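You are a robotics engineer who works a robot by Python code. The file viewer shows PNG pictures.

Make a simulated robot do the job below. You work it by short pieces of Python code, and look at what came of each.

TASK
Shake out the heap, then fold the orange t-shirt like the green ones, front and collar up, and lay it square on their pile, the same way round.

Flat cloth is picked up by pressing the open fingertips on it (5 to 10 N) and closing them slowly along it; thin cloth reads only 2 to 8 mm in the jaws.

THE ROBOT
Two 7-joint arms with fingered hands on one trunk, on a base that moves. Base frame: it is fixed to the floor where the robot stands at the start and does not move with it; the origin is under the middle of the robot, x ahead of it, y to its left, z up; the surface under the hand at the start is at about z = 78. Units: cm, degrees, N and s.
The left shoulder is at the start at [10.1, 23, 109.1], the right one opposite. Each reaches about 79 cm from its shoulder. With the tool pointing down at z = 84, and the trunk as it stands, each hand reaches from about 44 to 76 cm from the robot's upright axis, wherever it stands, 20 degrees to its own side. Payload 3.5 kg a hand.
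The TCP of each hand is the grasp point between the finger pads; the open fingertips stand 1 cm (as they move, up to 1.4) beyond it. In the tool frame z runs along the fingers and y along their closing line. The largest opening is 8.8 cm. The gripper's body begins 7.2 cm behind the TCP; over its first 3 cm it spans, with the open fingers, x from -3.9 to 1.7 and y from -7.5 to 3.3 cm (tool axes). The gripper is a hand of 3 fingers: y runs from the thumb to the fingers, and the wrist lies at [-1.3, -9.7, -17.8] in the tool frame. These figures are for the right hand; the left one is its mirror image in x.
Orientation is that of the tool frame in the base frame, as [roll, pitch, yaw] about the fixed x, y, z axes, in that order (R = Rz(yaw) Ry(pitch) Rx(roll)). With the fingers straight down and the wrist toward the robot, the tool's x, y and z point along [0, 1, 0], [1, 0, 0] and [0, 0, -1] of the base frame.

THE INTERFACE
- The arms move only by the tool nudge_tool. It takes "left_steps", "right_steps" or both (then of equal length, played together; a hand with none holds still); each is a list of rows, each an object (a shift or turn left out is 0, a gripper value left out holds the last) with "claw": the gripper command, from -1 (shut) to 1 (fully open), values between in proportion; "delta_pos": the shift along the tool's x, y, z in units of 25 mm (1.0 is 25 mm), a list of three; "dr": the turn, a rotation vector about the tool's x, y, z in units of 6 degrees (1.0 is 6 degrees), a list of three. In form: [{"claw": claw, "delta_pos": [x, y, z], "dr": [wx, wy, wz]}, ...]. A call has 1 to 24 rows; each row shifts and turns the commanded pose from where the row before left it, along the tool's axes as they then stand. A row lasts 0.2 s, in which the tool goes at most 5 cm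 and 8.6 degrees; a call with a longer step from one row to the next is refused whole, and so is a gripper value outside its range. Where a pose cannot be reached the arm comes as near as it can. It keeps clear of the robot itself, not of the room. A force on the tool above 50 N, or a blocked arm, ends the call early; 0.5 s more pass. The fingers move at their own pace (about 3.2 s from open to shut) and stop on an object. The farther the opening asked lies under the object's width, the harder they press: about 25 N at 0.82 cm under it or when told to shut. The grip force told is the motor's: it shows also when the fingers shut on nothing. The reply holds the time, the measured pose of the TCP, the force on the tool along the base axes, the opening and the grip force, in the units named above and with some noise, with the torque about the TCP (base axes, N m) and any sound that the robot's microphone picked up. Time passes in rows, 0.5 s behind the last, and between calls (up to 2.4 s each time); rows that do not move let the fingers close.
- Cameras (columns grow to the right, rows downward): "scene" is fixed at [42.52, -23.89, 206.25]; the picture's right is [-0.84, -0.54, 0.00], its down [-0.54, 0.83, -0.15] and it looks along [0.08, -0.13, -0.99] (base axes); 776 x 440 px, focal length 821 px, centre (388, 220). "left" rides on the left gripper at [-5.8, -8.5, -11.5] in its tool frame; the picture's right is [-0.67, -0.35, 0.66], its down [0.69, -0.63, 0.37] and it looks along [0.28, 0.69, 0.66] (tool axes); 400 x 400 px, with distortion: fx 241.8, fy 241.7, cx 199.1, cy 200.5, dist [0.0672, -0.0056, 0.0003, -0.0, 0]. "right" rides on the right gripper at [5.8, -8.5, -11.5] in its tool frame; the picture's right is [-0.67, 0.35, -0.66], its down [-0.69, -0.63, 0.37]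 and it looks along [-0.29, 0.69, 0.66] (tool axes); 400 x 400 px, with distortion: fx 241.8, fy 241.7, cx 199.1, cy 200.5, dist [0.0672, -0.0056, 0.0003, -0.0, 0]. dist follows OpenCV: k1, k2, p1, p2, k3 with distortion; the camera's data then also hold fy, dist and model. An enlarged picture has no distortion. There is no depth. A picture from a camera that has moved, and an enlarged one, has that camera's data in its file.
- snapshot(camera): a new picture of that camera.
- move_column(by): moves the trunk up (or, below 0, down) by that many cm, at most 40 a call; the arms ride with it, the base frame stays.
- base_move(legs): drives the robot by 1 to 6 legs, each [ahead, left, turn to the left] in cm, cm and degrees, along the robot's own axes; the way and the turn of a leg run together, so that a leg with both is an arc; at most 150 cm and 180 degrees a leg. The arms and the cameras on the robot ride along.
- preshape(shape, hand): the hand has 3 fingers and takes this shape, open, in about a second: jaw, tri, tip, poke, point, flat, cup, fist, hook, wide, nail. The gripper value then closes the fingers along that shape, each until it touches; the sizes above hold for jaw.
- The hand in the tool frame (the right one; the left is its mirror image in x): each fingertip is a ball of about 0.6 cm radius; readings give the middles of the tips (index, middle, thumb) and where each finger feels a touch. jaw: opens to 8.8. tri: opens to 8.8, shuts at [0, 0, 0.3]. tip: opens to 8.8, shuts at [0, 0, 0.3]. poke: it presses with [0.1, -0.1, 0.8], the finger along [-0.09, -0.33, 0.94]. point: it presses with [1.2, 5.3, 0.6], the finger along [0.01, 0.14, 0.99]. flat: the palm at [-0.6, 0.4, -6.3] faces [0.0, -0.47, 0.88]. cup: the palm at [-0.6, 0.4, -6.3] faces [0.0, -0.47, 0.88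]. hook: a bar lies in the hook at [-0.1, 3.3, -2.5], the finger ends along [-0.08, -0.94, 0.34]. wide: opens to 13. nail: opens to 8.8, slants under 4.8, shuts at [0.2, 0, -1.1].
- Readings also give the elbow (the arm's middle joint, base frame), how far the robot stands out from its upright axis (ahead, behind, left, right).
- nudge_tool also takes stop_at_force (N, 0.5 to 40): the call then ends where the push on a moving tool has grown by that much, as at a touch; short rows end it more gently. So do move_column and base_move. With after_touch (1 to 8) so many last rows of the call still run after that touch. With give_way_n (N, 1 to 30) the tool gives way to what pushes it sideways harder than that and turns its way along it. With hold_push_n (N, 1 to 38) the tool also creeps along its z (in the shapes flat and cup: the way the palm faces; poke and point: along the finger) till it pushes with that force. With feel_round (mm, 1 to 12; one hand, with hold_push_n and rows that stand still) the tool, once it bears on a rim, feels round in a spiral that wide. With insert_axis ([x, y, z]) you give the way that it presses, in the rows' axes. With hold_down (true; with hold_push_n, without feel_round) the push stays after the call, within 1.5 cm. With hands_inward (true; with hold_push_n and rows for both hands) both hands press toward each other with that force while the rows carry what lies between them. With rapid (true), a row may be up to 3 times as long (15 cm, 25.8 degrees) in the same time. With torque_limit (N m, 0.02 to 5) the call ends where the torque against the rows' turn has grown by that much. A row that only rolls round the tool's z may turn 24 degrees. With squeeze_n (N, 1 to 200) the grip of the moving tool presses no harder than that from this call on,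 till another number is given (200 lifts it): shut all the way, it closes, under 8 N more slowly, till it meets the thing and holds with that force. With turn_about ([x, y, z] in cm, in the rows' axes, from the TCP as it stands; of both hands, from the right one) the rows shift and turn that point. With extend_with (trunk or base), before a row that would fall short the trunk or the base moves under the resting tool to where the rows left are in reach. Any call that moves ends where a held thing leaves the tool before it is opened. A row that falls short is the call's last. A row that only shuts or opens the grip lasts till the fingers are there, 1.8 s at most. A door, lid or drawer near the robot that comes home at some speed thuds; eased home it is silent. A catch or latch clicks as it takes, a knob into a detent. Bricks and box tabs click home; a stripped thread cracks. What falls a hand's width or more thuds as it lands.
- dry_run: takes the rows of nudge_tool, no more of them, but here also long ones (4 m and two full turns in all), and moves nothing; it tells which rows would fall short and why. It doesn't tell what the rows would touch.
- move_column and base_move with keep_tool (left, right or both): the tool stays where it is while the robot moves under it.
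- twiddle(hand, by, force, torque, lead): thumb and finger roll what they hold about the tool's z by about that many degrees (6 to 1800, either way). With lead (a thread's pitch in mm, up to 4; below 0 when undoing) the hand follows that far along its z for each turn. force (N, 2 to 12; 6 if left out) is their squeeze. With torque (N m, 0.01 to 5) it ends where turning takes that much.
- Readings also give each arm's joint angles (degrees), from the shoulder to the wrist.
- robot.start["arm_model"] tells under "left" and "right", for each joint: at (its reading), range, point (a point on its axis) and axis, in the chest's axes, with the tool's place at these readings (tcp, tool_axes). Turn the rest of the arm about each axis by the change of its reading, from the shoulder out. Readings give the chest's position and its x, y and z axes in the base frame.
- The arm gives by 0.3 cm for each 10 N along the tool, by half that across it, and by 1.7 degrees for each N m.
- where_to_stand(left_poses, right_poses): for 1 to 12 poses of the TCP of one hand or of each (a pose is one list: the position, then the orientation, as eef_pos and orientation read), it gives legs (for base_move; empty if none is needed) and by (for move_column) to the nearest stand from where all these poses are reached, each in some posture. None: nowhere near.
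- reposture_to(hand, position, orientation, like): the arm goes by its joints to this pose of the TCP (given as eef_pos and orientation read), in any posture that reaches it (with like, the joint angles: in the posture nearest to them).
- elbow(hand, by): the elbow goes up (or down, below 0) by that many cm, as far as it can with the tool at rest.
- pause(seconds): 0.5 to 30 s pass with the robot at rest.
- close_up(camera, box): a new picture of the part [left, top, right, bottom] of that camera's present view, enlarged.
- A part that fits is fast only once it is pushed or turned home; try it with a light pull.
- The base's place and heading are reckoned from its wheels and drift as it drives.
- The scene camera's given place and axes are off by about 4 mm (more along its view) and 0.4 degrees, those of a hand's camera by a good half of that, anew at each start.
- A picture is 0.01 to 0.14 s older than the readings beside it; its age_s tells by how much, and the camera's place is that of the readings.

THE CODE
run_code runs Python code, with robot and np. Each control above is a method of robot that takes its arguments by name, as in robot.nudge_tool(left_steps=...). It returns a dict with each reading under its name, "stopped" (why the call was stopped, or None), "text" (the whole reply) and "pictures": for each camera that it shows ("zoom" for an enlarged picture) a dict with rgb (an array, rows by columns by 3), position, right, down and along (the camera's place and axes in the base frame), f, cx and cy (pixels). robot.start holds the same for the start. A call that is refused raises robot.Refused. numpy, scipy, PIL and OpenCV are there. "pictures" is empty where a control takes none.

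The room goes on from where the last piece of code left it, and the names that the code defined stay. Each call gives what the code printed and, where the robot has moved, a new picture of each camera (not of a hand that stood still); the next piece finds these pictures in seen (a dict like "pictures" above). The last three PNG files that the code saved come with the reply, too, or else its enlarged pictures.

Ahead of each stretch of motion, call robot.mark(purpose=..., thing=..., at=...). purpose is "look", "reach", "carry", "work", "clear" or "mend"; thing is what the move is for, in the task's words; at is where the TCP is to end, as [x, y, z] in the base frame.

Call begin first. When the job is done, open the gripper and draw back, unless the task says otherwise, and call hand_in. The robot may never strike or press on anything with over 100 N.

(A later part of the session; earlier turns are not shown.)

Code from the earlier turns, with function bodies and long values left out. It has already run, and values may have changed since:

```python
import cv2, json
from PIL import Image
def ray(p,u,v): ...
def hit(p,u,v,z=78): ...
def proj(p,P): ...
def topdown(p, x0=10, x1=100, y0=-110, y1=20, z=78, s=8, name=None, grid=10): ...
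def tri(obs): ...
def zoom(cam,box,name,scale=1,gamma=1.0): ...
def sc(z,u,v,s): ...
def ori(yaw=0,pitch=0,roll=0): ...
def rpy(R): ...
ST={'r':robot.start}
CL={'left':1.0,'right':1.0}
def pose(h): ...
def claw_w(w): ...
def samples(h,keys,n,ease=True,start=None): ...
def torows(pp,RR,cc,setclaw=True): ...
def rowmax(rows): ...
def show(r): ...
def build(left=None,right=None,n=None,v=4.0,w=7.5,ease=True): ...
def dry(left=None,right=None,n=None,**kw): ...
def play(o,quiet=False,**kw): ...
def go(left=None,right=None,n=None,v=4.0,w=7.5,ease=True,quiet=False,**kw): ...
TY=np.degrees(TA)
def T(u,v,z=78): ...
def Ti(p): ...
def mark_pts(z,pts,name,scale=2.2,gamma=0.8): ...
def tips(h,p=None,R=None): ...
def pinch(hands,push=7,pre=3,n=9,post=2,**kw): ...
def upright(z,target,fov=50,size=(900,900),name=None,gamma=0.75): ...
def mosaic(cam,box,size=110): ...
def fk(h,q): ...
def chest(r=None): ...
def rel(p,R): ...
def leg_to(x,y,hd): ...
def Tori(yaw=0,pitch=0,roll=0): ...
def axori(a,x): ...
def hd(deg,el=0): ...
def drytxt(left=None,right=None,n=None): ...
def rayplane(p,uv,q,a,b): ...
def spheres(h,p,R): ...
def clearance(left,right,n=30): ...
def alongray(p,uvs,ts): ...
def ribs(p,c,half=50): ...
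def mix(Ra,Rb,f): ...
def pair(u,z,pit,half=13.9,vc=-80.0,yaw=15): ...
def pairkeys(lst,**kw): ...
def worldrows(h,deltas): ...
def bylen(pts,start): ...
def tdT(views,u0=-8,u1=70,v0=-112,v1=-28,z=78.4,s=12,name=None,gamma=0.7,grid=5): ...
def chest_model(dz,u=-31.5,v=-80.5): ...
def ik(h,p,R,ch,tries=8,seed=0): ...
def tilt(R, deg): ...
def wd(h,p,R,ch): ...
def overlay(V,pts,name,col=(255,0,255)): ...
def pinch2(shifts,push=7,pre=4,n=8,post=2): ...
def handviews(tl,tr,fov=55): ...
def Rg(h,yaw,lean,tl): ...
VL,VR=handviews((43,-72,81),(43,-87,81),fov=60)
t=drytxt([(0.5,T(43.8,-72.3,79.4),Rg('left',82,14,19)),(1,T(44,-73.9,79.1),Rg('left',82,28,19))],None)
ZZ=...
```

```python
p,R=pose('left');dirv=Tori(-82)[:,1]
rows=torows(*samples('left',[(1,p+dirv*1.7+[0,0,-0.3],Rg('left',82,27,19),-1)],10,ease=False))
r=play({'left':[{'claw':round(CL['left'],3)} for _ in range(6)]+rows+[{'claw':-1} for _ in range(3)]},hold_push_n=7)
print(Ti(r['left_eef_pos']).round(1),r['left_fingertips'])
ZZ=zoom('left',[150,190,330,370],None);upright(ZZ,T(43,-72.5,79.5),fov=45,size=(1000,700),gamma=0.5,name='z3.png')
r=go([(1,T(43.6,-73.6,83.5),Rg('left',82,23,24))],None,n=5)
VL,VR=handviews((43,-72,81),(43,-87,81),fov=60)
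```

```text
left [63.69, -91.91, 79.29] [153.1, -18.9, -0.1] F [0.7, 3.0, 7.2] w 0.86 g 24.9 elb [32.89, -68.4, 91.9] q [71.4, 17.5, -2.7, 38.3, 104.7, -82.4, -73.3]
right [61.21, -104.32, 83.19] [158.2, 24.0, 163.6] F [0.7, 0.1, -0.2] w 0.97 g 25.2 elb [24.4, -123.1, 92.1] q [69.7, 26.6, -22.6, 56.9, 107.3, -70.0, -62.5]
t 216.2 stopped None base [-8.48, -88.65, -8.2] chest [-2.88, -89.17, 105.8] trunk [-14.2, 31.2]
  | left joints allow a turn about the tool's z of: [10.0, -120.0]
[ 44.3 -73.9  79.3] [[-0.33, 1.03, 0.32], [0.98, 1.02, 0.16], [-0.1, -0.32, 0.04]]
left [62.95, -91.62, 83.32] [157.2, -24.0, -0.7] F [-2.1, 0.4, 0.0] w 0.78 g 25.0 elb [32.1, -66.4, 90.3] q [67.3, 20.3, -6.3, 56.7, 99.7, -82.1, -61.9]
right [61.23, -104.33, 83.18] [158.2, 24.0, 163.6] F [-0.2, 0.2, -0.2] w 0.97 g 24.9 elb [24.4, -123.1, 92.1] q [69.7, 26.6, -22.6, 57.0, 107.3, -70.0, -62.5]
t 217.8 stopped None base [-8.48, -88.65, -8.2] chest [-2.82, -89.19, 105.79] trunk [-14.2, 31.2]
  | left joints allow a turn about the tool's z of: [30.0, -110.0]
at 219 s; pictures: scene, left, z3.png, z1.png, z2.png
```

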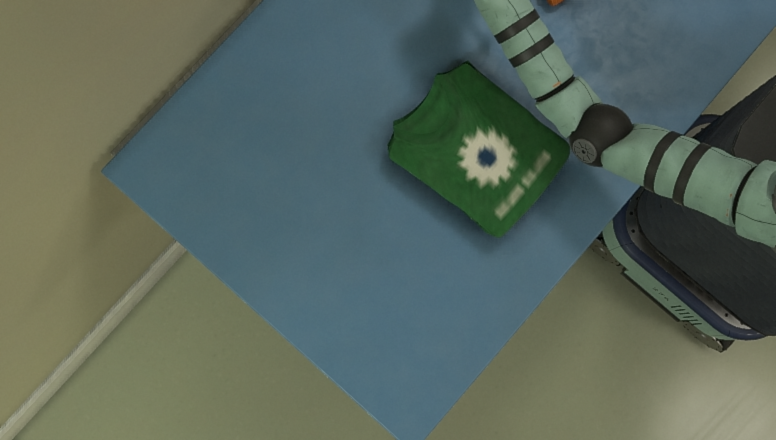

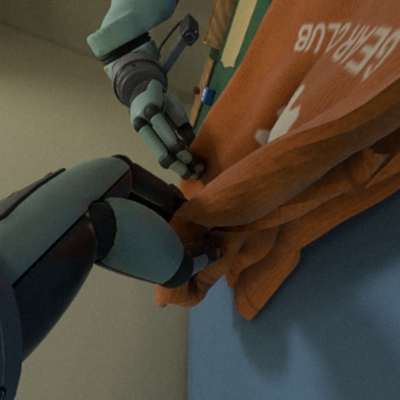

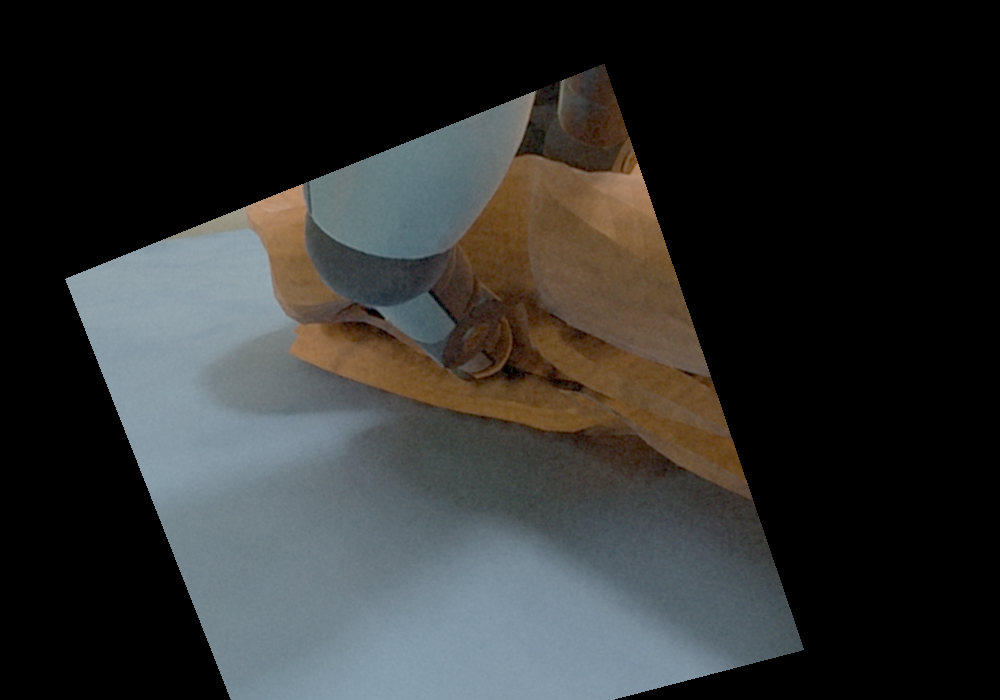

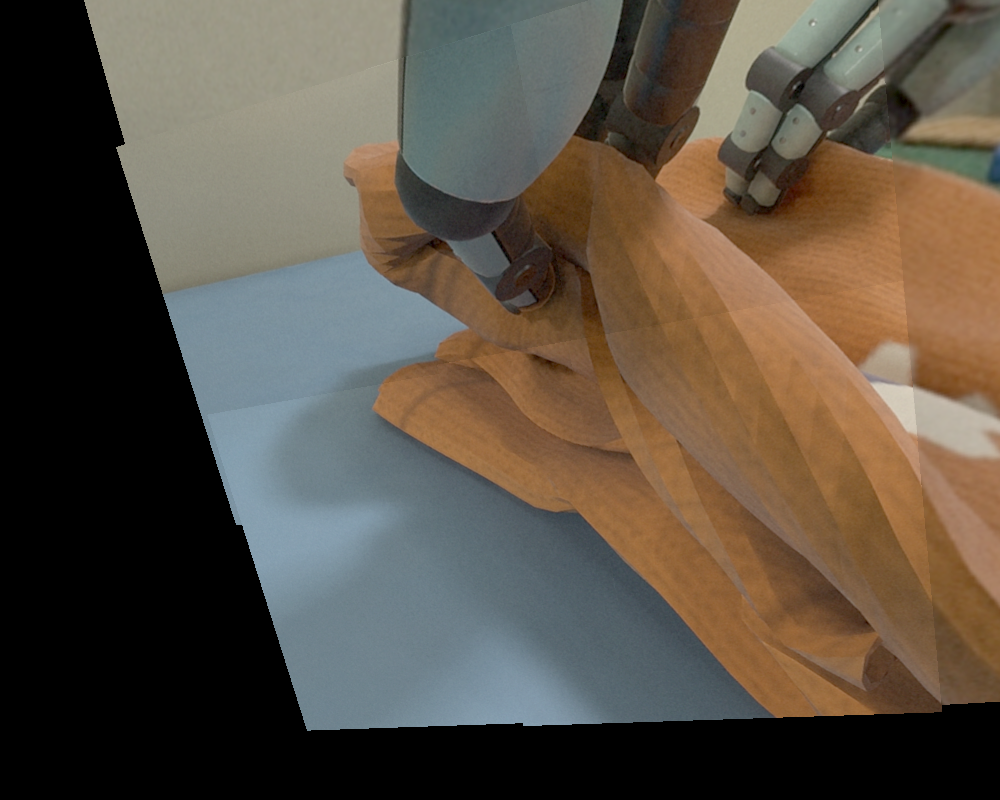

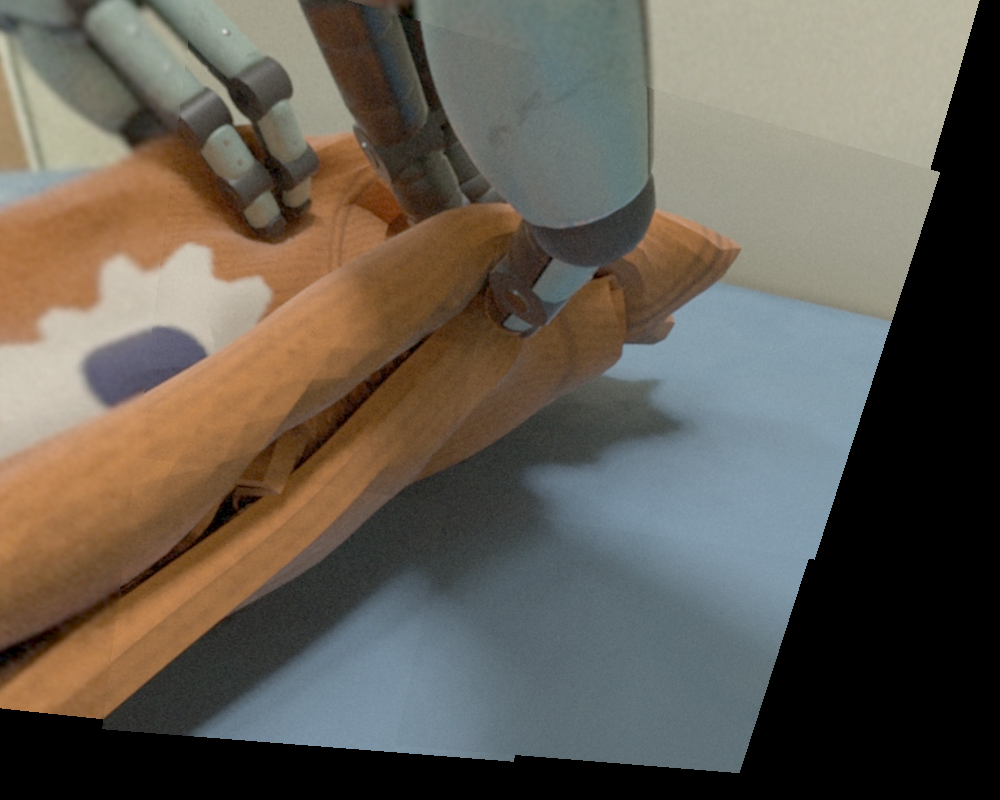

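```python
for zz in (78.8,79.5,80.2): print(zz,[Ti(hit(VL,*uv,zz)).round(1).tolist() for uv in [(374,407),(540,508),(438,350),(490,375),(545,428),(620,450),(535,357)]])
ZZ=zoom('left',[205,225,315,335],None);VZ=upright(ZZ,T(44,-73.5,79.8),fov=28,size=(1100,850),gamma=0.5,name='z1.png')
print(Ti(VZ['position']))
```

```text
78.8 [[48.3, -72.4, 78.8], [41.8, -72.0, 78.8], [50.1, -76.4, 78.8], [47.5, -76.2, 78.8], [44.1, -74.8, 78.8], [42.0, -75.2, 78.8], [47.4, -78.2, 78.8]]
79.5 [[47.1, -71.6, 79.5], [41.2, -71.3, 79.5], [48.8, -75.3, 79.5], [46.4, -75.1, 79.5], [43.3, -73.8, 79.5], [41.4, -74.2, 79.5], [46.3, -76.9, 79.5]]
80.2 [[46.0, -70.8, 80.2], [40.6, -70.5, 80.2], [47.5, -74.2, 80.2], [45.3, -74.0, 80.2], [42.4, -72.9, 80.2], [40.7, -73.2, 80.2], [45.3, -75.7, 80.2]]
[ 33.8668389  -62.59094362  87.54      ]
at 219 s; pictures: z1.png
```

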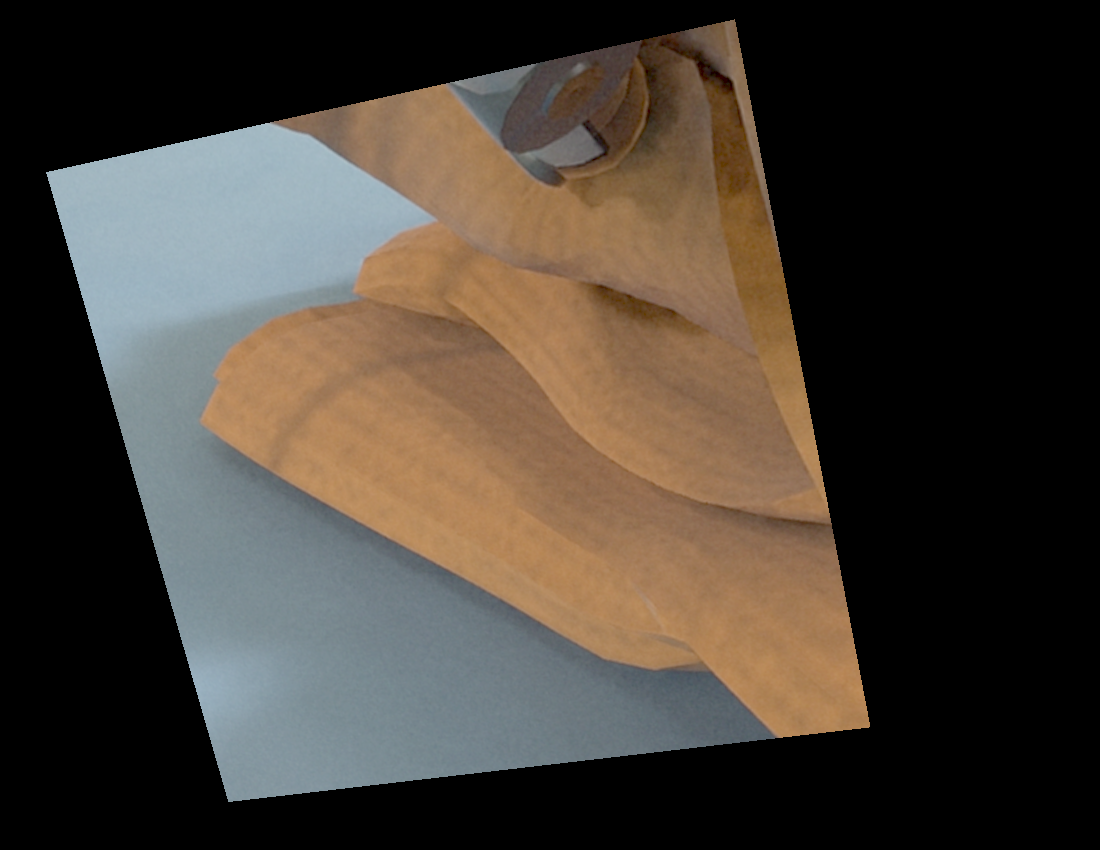

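```python
p1=(T(44,-75.6,80.4),Rg('left',82,16,19))
Lk=[(1,)+p1]
print(clearance([(0.5,)+p1,(1,T(44.2,-76.3,79.3),Rg('left',82,18,19))],None,4))
t=drytxt([(0.4,)+p1,(0.7,T(43.8,-74.9,79.5),Rg('left',82,8,19)),(1,T(44.2,-76.3,79.3),Rg('left',82,18,19))],None)
if 'every row' in t:
    o=build(Lk,None,4)
    o['left']+=torows(*samples('left',[(1,T(43.8,-74.9,80.2),Rg('left',82,8,19),claw_w(4.0))],8,ease=False,start=p1))
    r=play(o,quiet=True);print(r['stopped'],r['left_width'],r['left_ft_force'])
    ZZ=zoom('left',[170,190,330,350],None);upright(ZZ,T(43,-73.5,79.5),fov=45,size=(1100,800),gamma=0.5,name='z1.png')
```

```text
[8.1 7.  5.9 5.7 5.7]
4 every row is in reach
None 3.74 [0.7, 1.7, 0.3]
at 222 s; pictures: scene, left, z1.png
```

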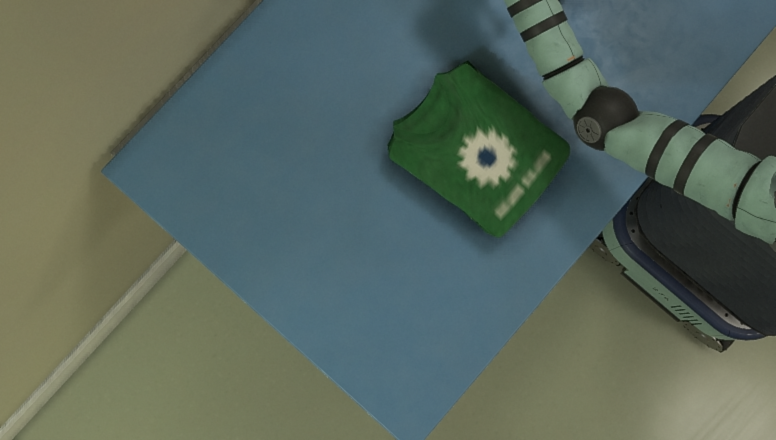

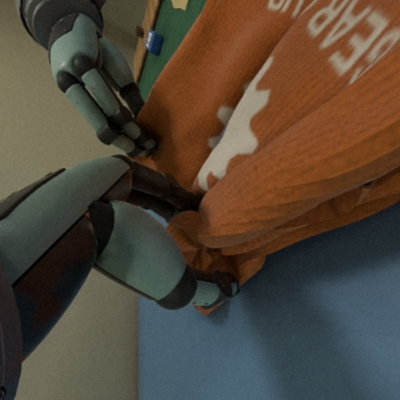

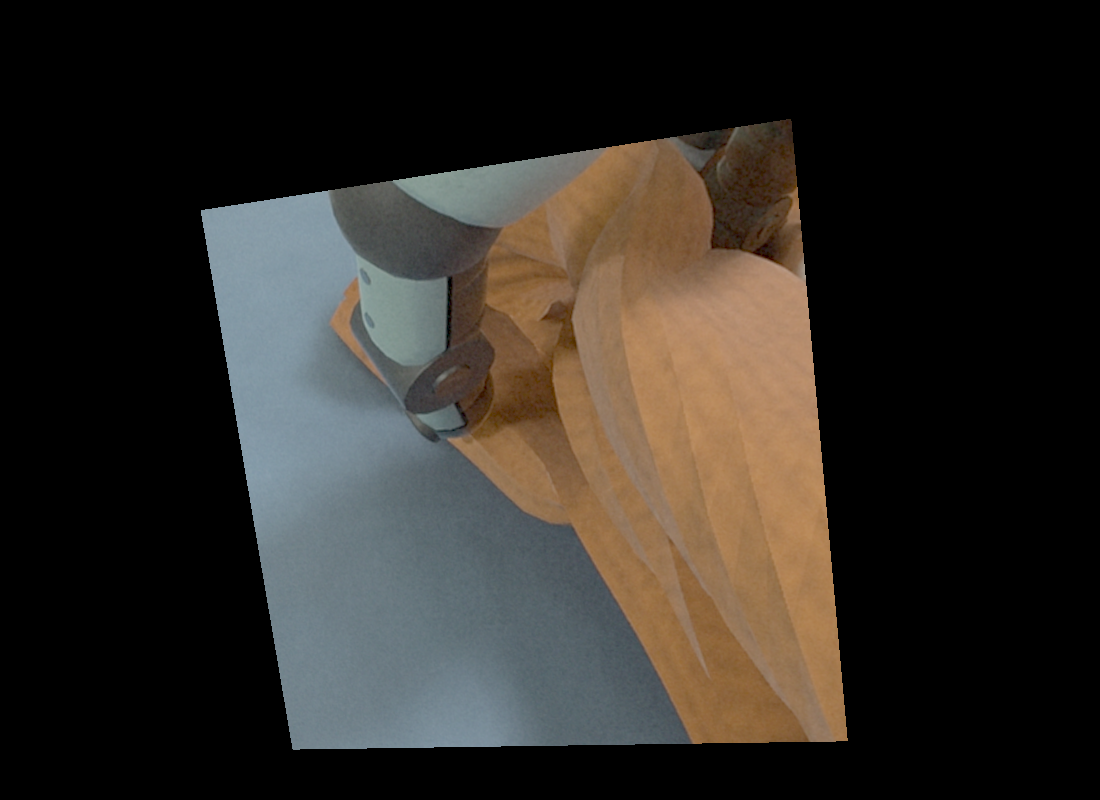

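```python
p,R=pose('left');dirv=Tori(-82)[:,1]
rows=torows(*samples('left',[(1,p+dirv*1.3+[0,0,-0.1],Rg('left',82,18,19),-1)],11,ease=False))
r=play({'left':[{'claw':round(CL['left'],3)} for _ in range(6)]+rows+[{'claw':-1} for _ in range(3)]},hold_push_n=9)
print(Ti(r['left_eef_pos']).round(1),r['left_fingertips'])
r=go([(1,T(43.6,-75.3,83.5),Rg('left',82,22,24))],None,n=5)
VL,VR=handviews((43,-73.5,81),(43,-87,81),fov=60)
```

```text
left [63.62, -94.28, 79.33] [161.9, -19.2, 0.2] F [2.0, 0.7, 10.3] w 1.09 g 25.0 elb [32.9, -69.6, 92.1] q [72.5, 16.1, -9.0, 43.2, 94.3, -77.2, -63.9]
right [61.18, -104.35, 83.19] [158.2, 24.0, 163.6] F [0.8, 1.0, -0.2] w 0.97 g 25.2 elb [24.4, -123.1, 92.1] q [69.8, 26.5, -22.6, 56.7, 107.3, -70.1, -62.7]
t 226.4 stopped None base [-8.48, -88.65, -8.2] chest [-2.94, -89.2, 105.81] trunk [-14.2, 31.2]
  | left joints allow a turn about the tool's z of: [10.0, -110.0]
[ 44.6 -76.3  79.3] [[-0.95, 1.22, 0.35], [0.94, 1.05, 0.39], [-0.45, -0.73, 0.14]]
left [62.72, -93.1, 82.91] [158.4, -23.6, -0.7] F [-0.3, 0.5, 0.2] w 0.7 g 11.1 elb [32.1, -67.2, 90.4] q [67.9, 19.0, -7.7, 56.4, 97.1, -80.5, -60.6]
right [61.24, -104.33, 83.19] [158.2, 24.0, 163.6] F [0.5, -0.1, 0.0] w 0.97 g 25.2 elb [24.4, -123.1, 92.1] q [69.7, 26.6, -22.6, 57.1, 107.3, -70.1, -62.4]
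t 227.8 stopped None base [-8.48, -88.65, -8.2] chest [-2.82, -89.19, 105.79] trunk [-14.2, 31.2]
  | left joints allow a turn about the tool's z of: [30.0, -100.0]
at 228 s; pictures: scene, left, z1.png, z2.png
```

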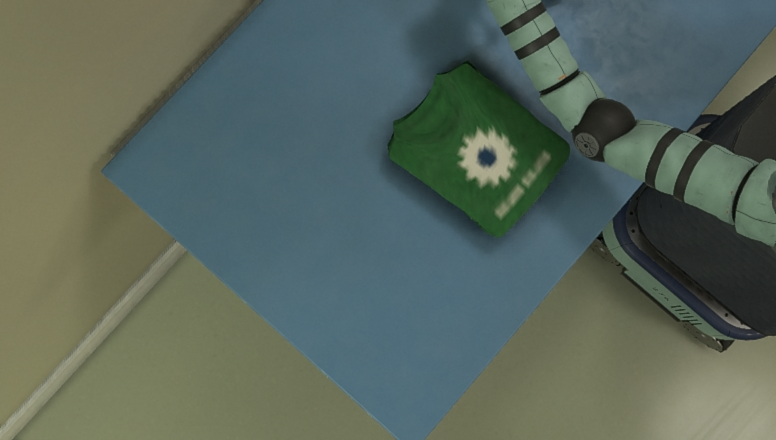

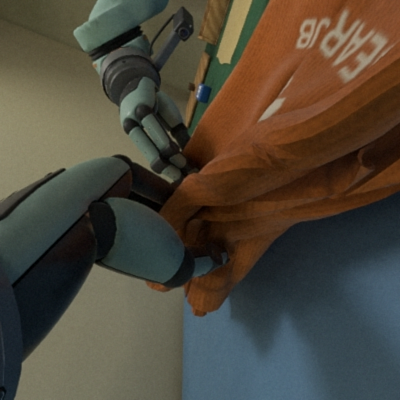

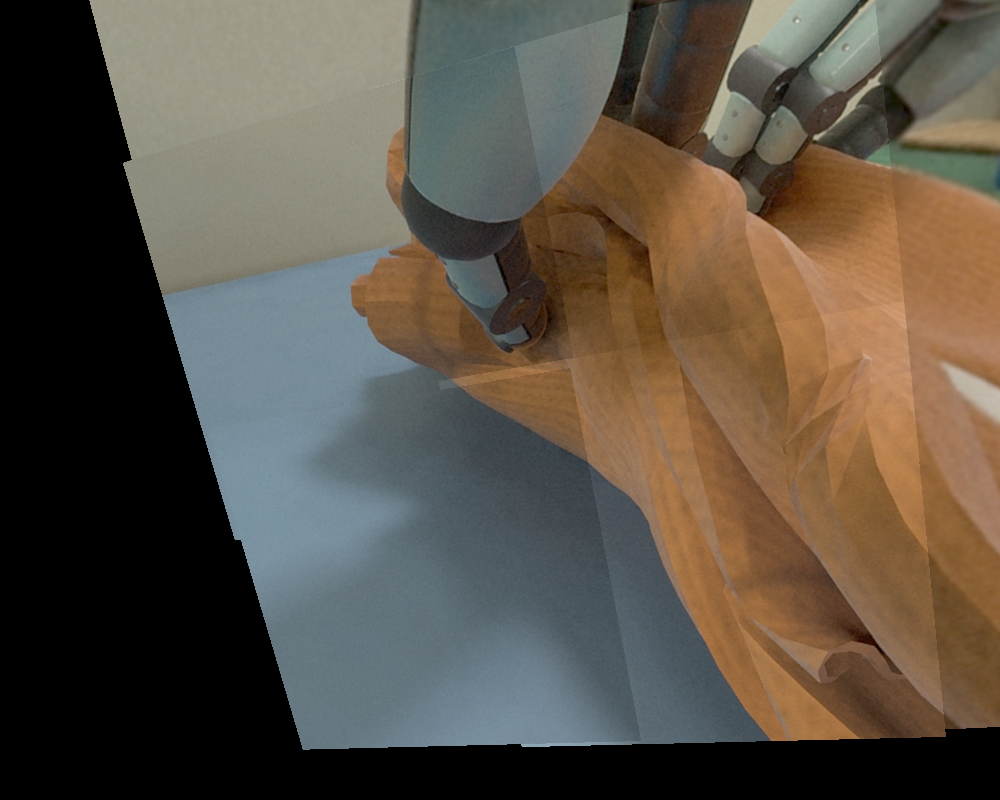

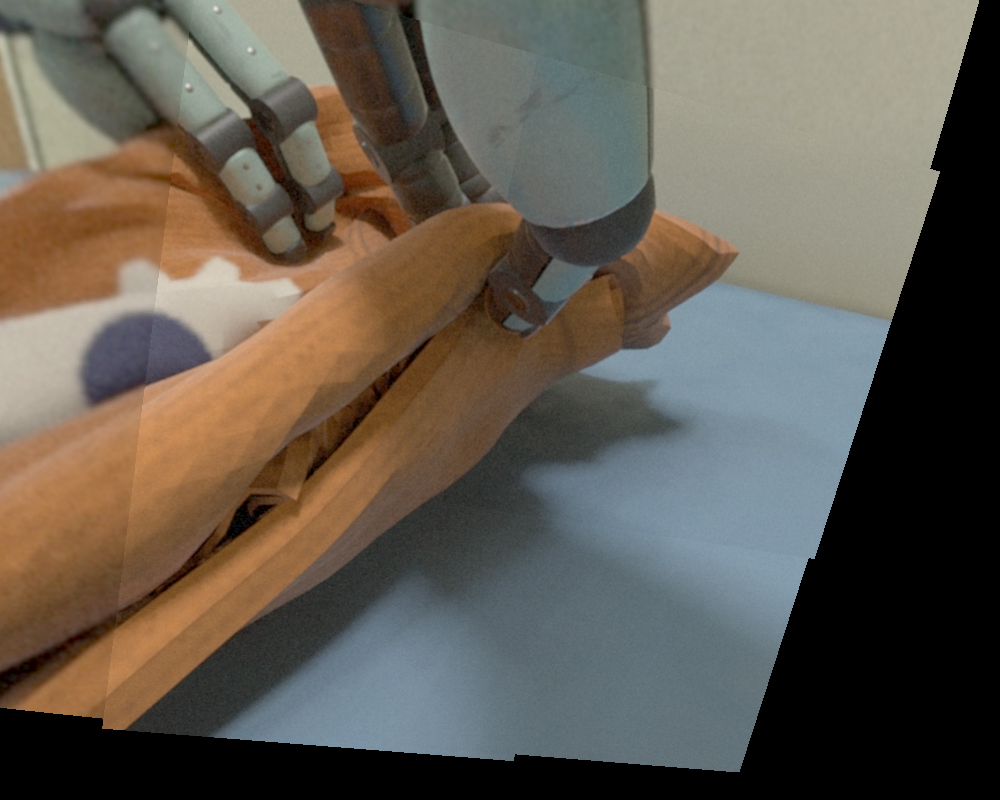

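```python
robot.mark(purpose='carry',thing='folded orange t-shirt (to the green pile)',at=list(T(28.5,-37.6,83).round(1)))
arc=[(0.33,39,92.5,36),(0.68,30,101,48),(1,20.5,104.5,54)]
Lk=[(f,T(u,-75.0,z),Rg('left',82,22,tl)) for f,u,z,tl in arc];Rk=[(f,T(u,-86.6,z),Rg('right',82,22,tl)) for f,u,z,tl in arc]
t=drytxt(Lk,Rk)
if 'every row' in t:
    r=go(Lk,Rk,n=18);print(Ti(r['left_elbow']),Ti(r['right_elbow']),r['left_fingertips'])
    VL,VR=handviews((21,-78,99),(21,-84,99),fov=75)
    MS=mosaic('scene',[540,0,776,130],200);tdT([MS],u0=0,u1=42,v0=-100,v1=-55,s=18,z=92,name='z3.png',grid=2)
```

```text
12 every row is in reach
left [39.84, -89.61, 104.42] [158.1, -53.9, -0.2] F [-0.6, 1.4, -0.9] w 0.51 g 11.6 elb [30.0, -56.5, 90.4] q [58.6, 37.7, -8.6, 138.1, 87.5, -91.8, -9.4]
right [38.28, -101.06, 104.49] [157.7, 53.6, 163.6] F [0.8, 1.1, -0.5] w 0.94 g 24.8 elb [17.7, -135.1, 95.8] q [62.0, 52.5, -16.9, 138.0, 83.6, -73.7, -8.4]
t 232.3 stopped None base [-8.48, -88.65, -8.2] chest [-2.99, -89.18, 105.87] trunk [-14.2, 31.2]
  | left joints allow a turn about the tool's z of: [240.0, -20.0] | right joints allow a turn about the tool's z of: [20.0, -240.0]
[  5.90928146 -43.70412329  90.4       ] [   4.97343652 -123.25520244   95.8       ] [[-0.48, 1.02, 0.36], [0.96, 0.86, 0.27], [-0.3, -0.81, 0.17]]
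at 234 s; pictures: scene, right, left, z1.png, z2.png, z3.png
```

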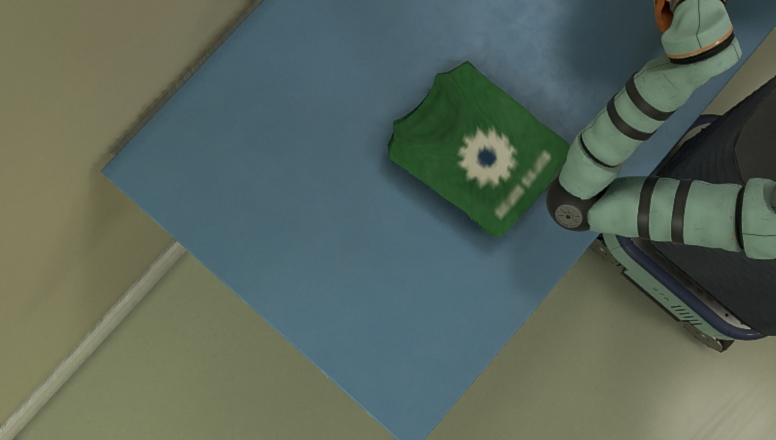

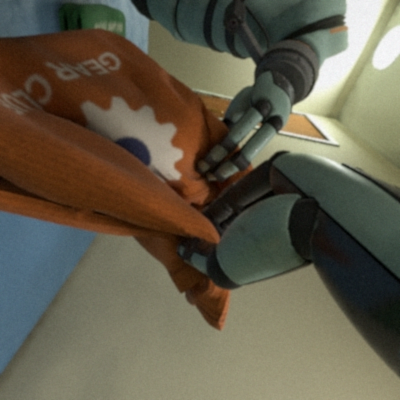

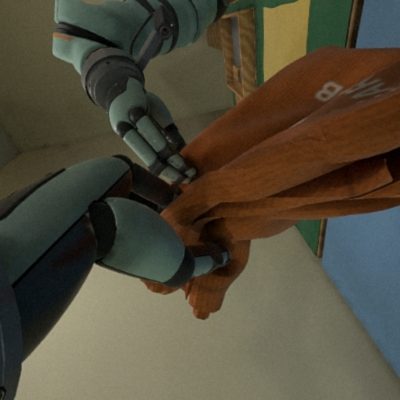

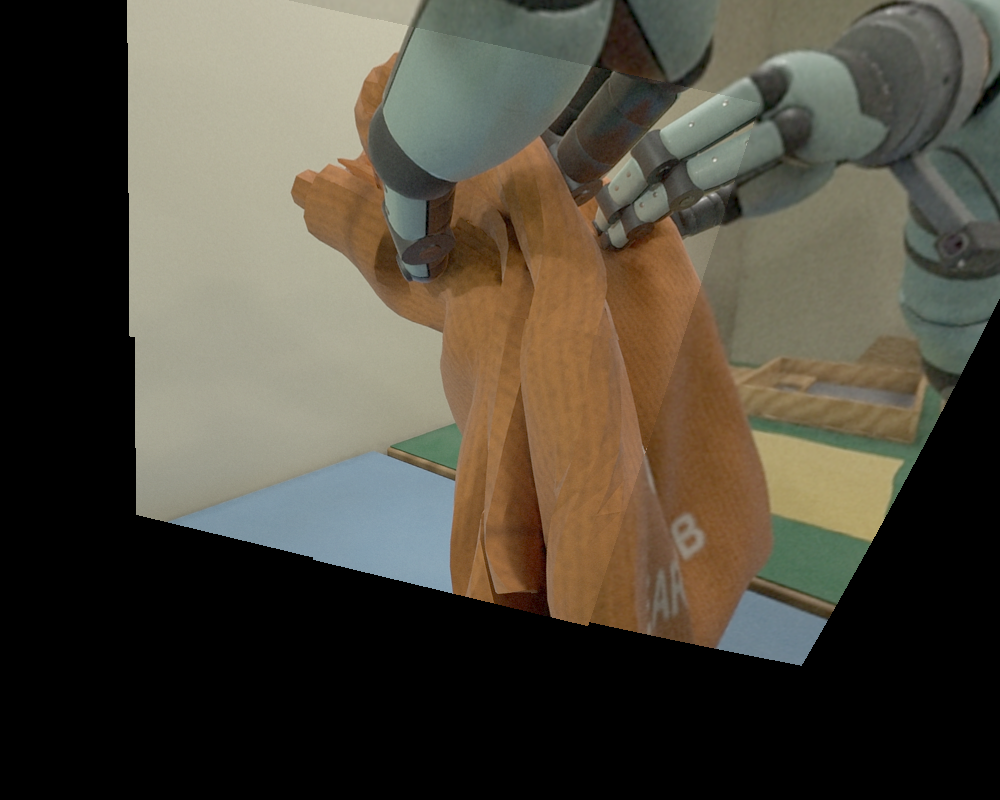

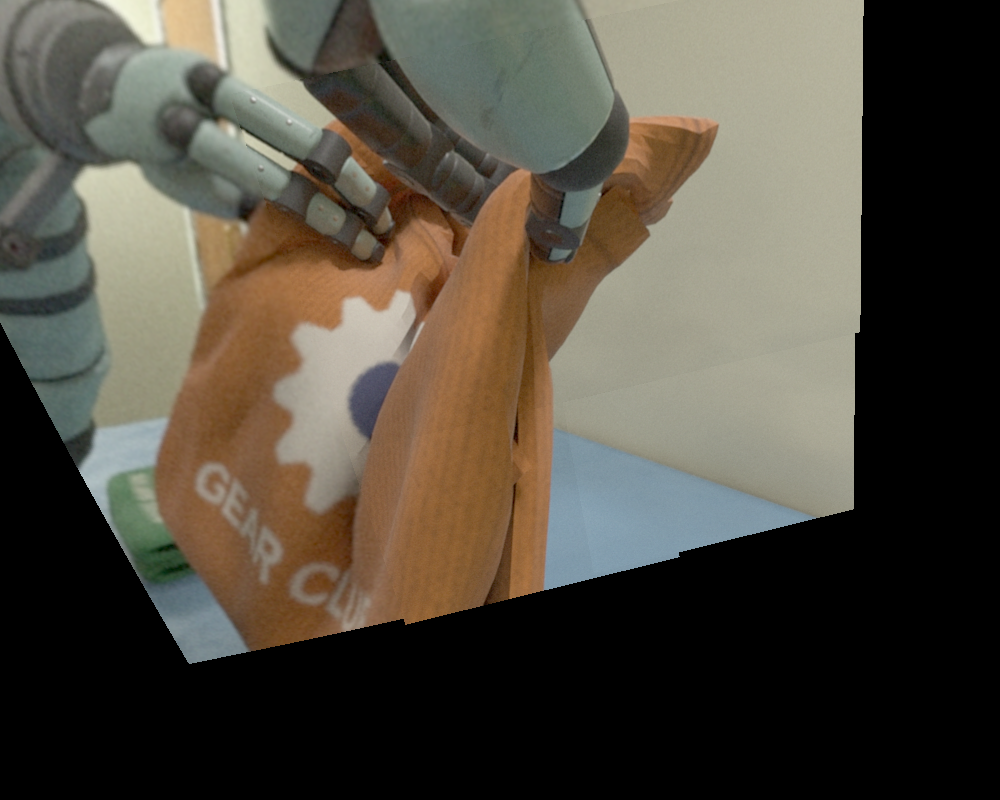

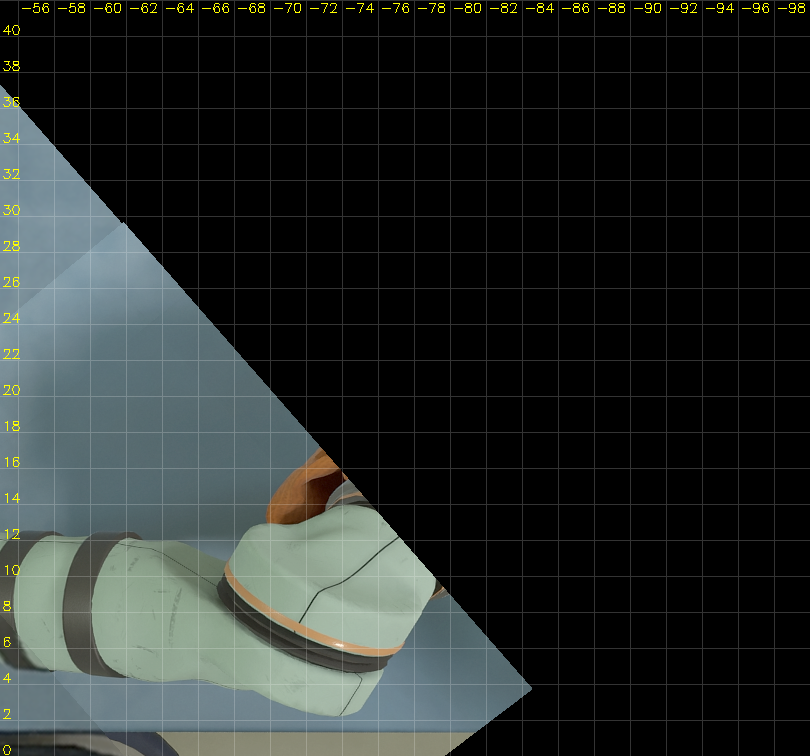

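```python
G=T(-35.8,-43.5);lg=leg_to(G[0],G[1],TY);print(lg)
r=robot.base_move(legs=[[float(x) for x in lg]]);ST['r']=r;show(r);print(Ti(r['robot x, y, heading'][:2]+[0]),Ti(r['left_eef_pos']),Ti(r['right_eef_pos']))
```

```text
[np.float64(-8.21), np.float64(37.53), np.float64(-0.02)]
left [37.31, -51.36, 104.48] [157.6, -54.1, -0.1] F [-0.6, 0.7, 1.0] w 0.51 g 11.0 elb [27.6, -18.3, 90.3] q [58.4, 37.5, -8.5, 138.2, 87.2, -91.6, -9.5]
right [35.71, -62.79, 104.5] [158.1, 53.9, 163.6] F [0.0, 0.3, -0.6] w 0.94 g 25.0 elb [15.0, -96.8, 95.9] q [62.1, 52.7, -16.9, 138.1, 83.6, -73.8, -8.5]
t 236.3 stopped None base [-10.5, -49.85, -8.4] chest [-5.48, -50.74, 105.87] trunk [-14.3, 31.2]
[-35.12541699 -42.91290693   0.        ] [ 12.4092928  -37.57178665 104.48      ] [ 12.45992823 -49.11311829 104.5       ]
at 237 s; pictures: scene, right, left
```

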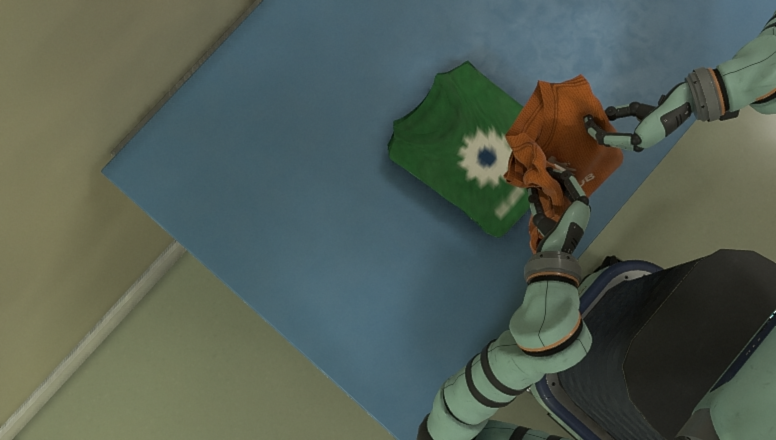

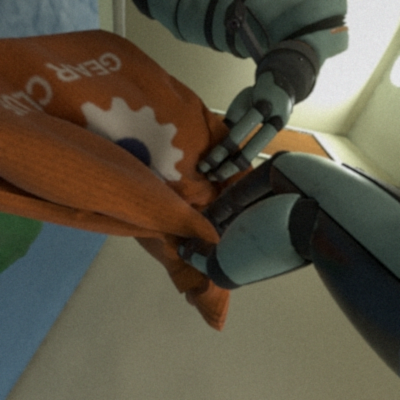

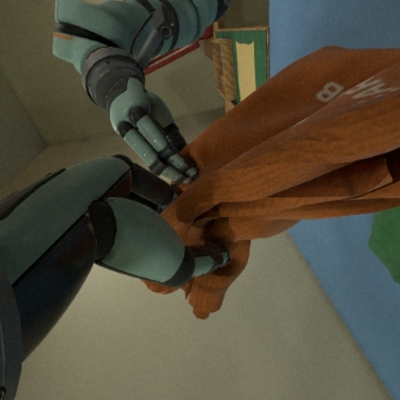

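```python
ZS=zoom('scene',[440,60,720,260],None)
im=(255*(ZS['rgb']/255.)**0.65).astype(np.uint8);im=cv2.resize(im,None,fx=1.8,fy=1.8,interpolation=cv2.INTER_CUBIC)
for h in('left','right'):
    for t_ in tips(h):
        u,v=proj(ZS,t_)*1.8;cv2.circle(im,(int(u),int(v)),5,(255,0,255),2)
    u,v=proj(ZS,pose(h)[0]+pose(h)[1]@np.array([5.8*(1 if h=='right' else -1),-8.5,-11.5]))*1.8;cv2.circle(im,(int(u),int(v)),5,(0,255,255),2)
Image.fromarray(im).save('z1.png')
MS=mosaic('scene',[370,40,700,260],200);tdT([MS],u0=-4,u1=40,v0=-66,v1=-20,s=20,z=87,name='z2.png',grid=2)
```

```text
at 237 s; pictures: z1.png, z2.png
```

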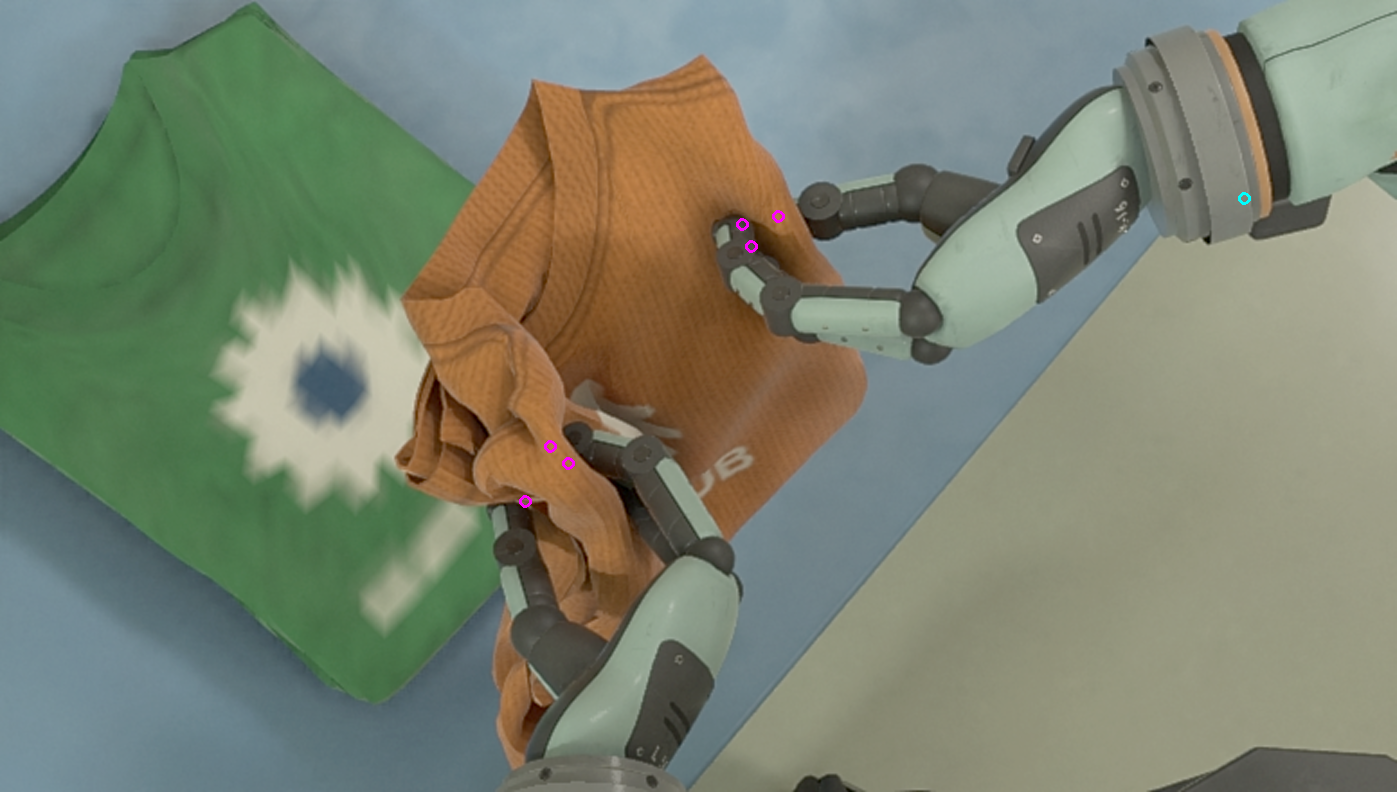

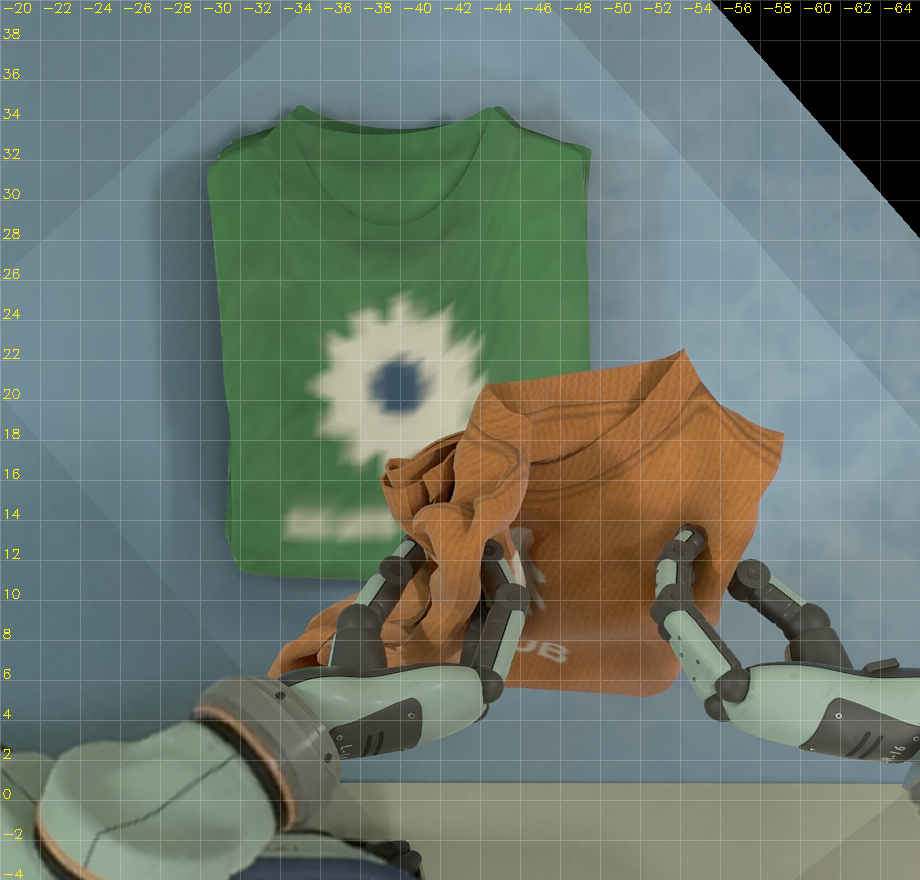

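```python
arc=[(0.33,16.2,99.7,52),(0.66,21,95.5,44),(1,25.6,89.3,34)]
Lk=[(f,T(u,-36.8,z),Rg('left',82,22,tl)) for f,u,z,tl in arc];Rk=[(f,T(u,-48.7,z),Rg('right',82,22,tl)) for f,u,z,tl in arc]
t=drytxt(Lk,Rk)
if 'every row' in t:
    r=go(Lk,Rk,n=14);print(Ti(r['left_elbow']),Ti(r['right_elbow']))
    MS=mosaic('scene',[370,40,700,260],200);tdT([MS],u0=0,u1=42,v0=-64,v1=-20,s=20,z=82.3,name='z3.png',grid=2)
    VL,VR=handviews((22,-36,84),(22,-49,84),fov=75)
```

```text
7 every row is in reach
left [50.43, -52.53, 89.25] [158.1, -34.1, -0.1] F [1.4, 3.0, 1.9] w 0.51 g 11.5 elb [25.0, -21.8, 85.3] q [51.6, 27.3, -10.3, 100.9, 90.7, -80.6, -39.5]
right [48.83, -64.27, 89.27] [158.0, 34.3, 163.8] F [0.5, 1.9, -1.0] w 0.94 g 24.8 elb [15.9, -92.1, 90.0] q [57.3, 39.9, -25.7, 100.1, 93.3, -62.3, -40.4]
t 240.6 stopped None base [-10.5, -49.87, -8.4] chest [-5.43, -50.84, 105.89] trunk [-14.3, 31.2]
  | left joints allow a turn about the tool's z of: [280.0, -80.0] | right joints allow a turn about the tool's z of: [90.0, -290.0]
[ -4.0005629  -10.07548989  85.3       ] [ -2.95597112 -80.9543219   90.        ]
at 241 s; pictures: scene, right, left, z3.png, z1.png, z2.png
```

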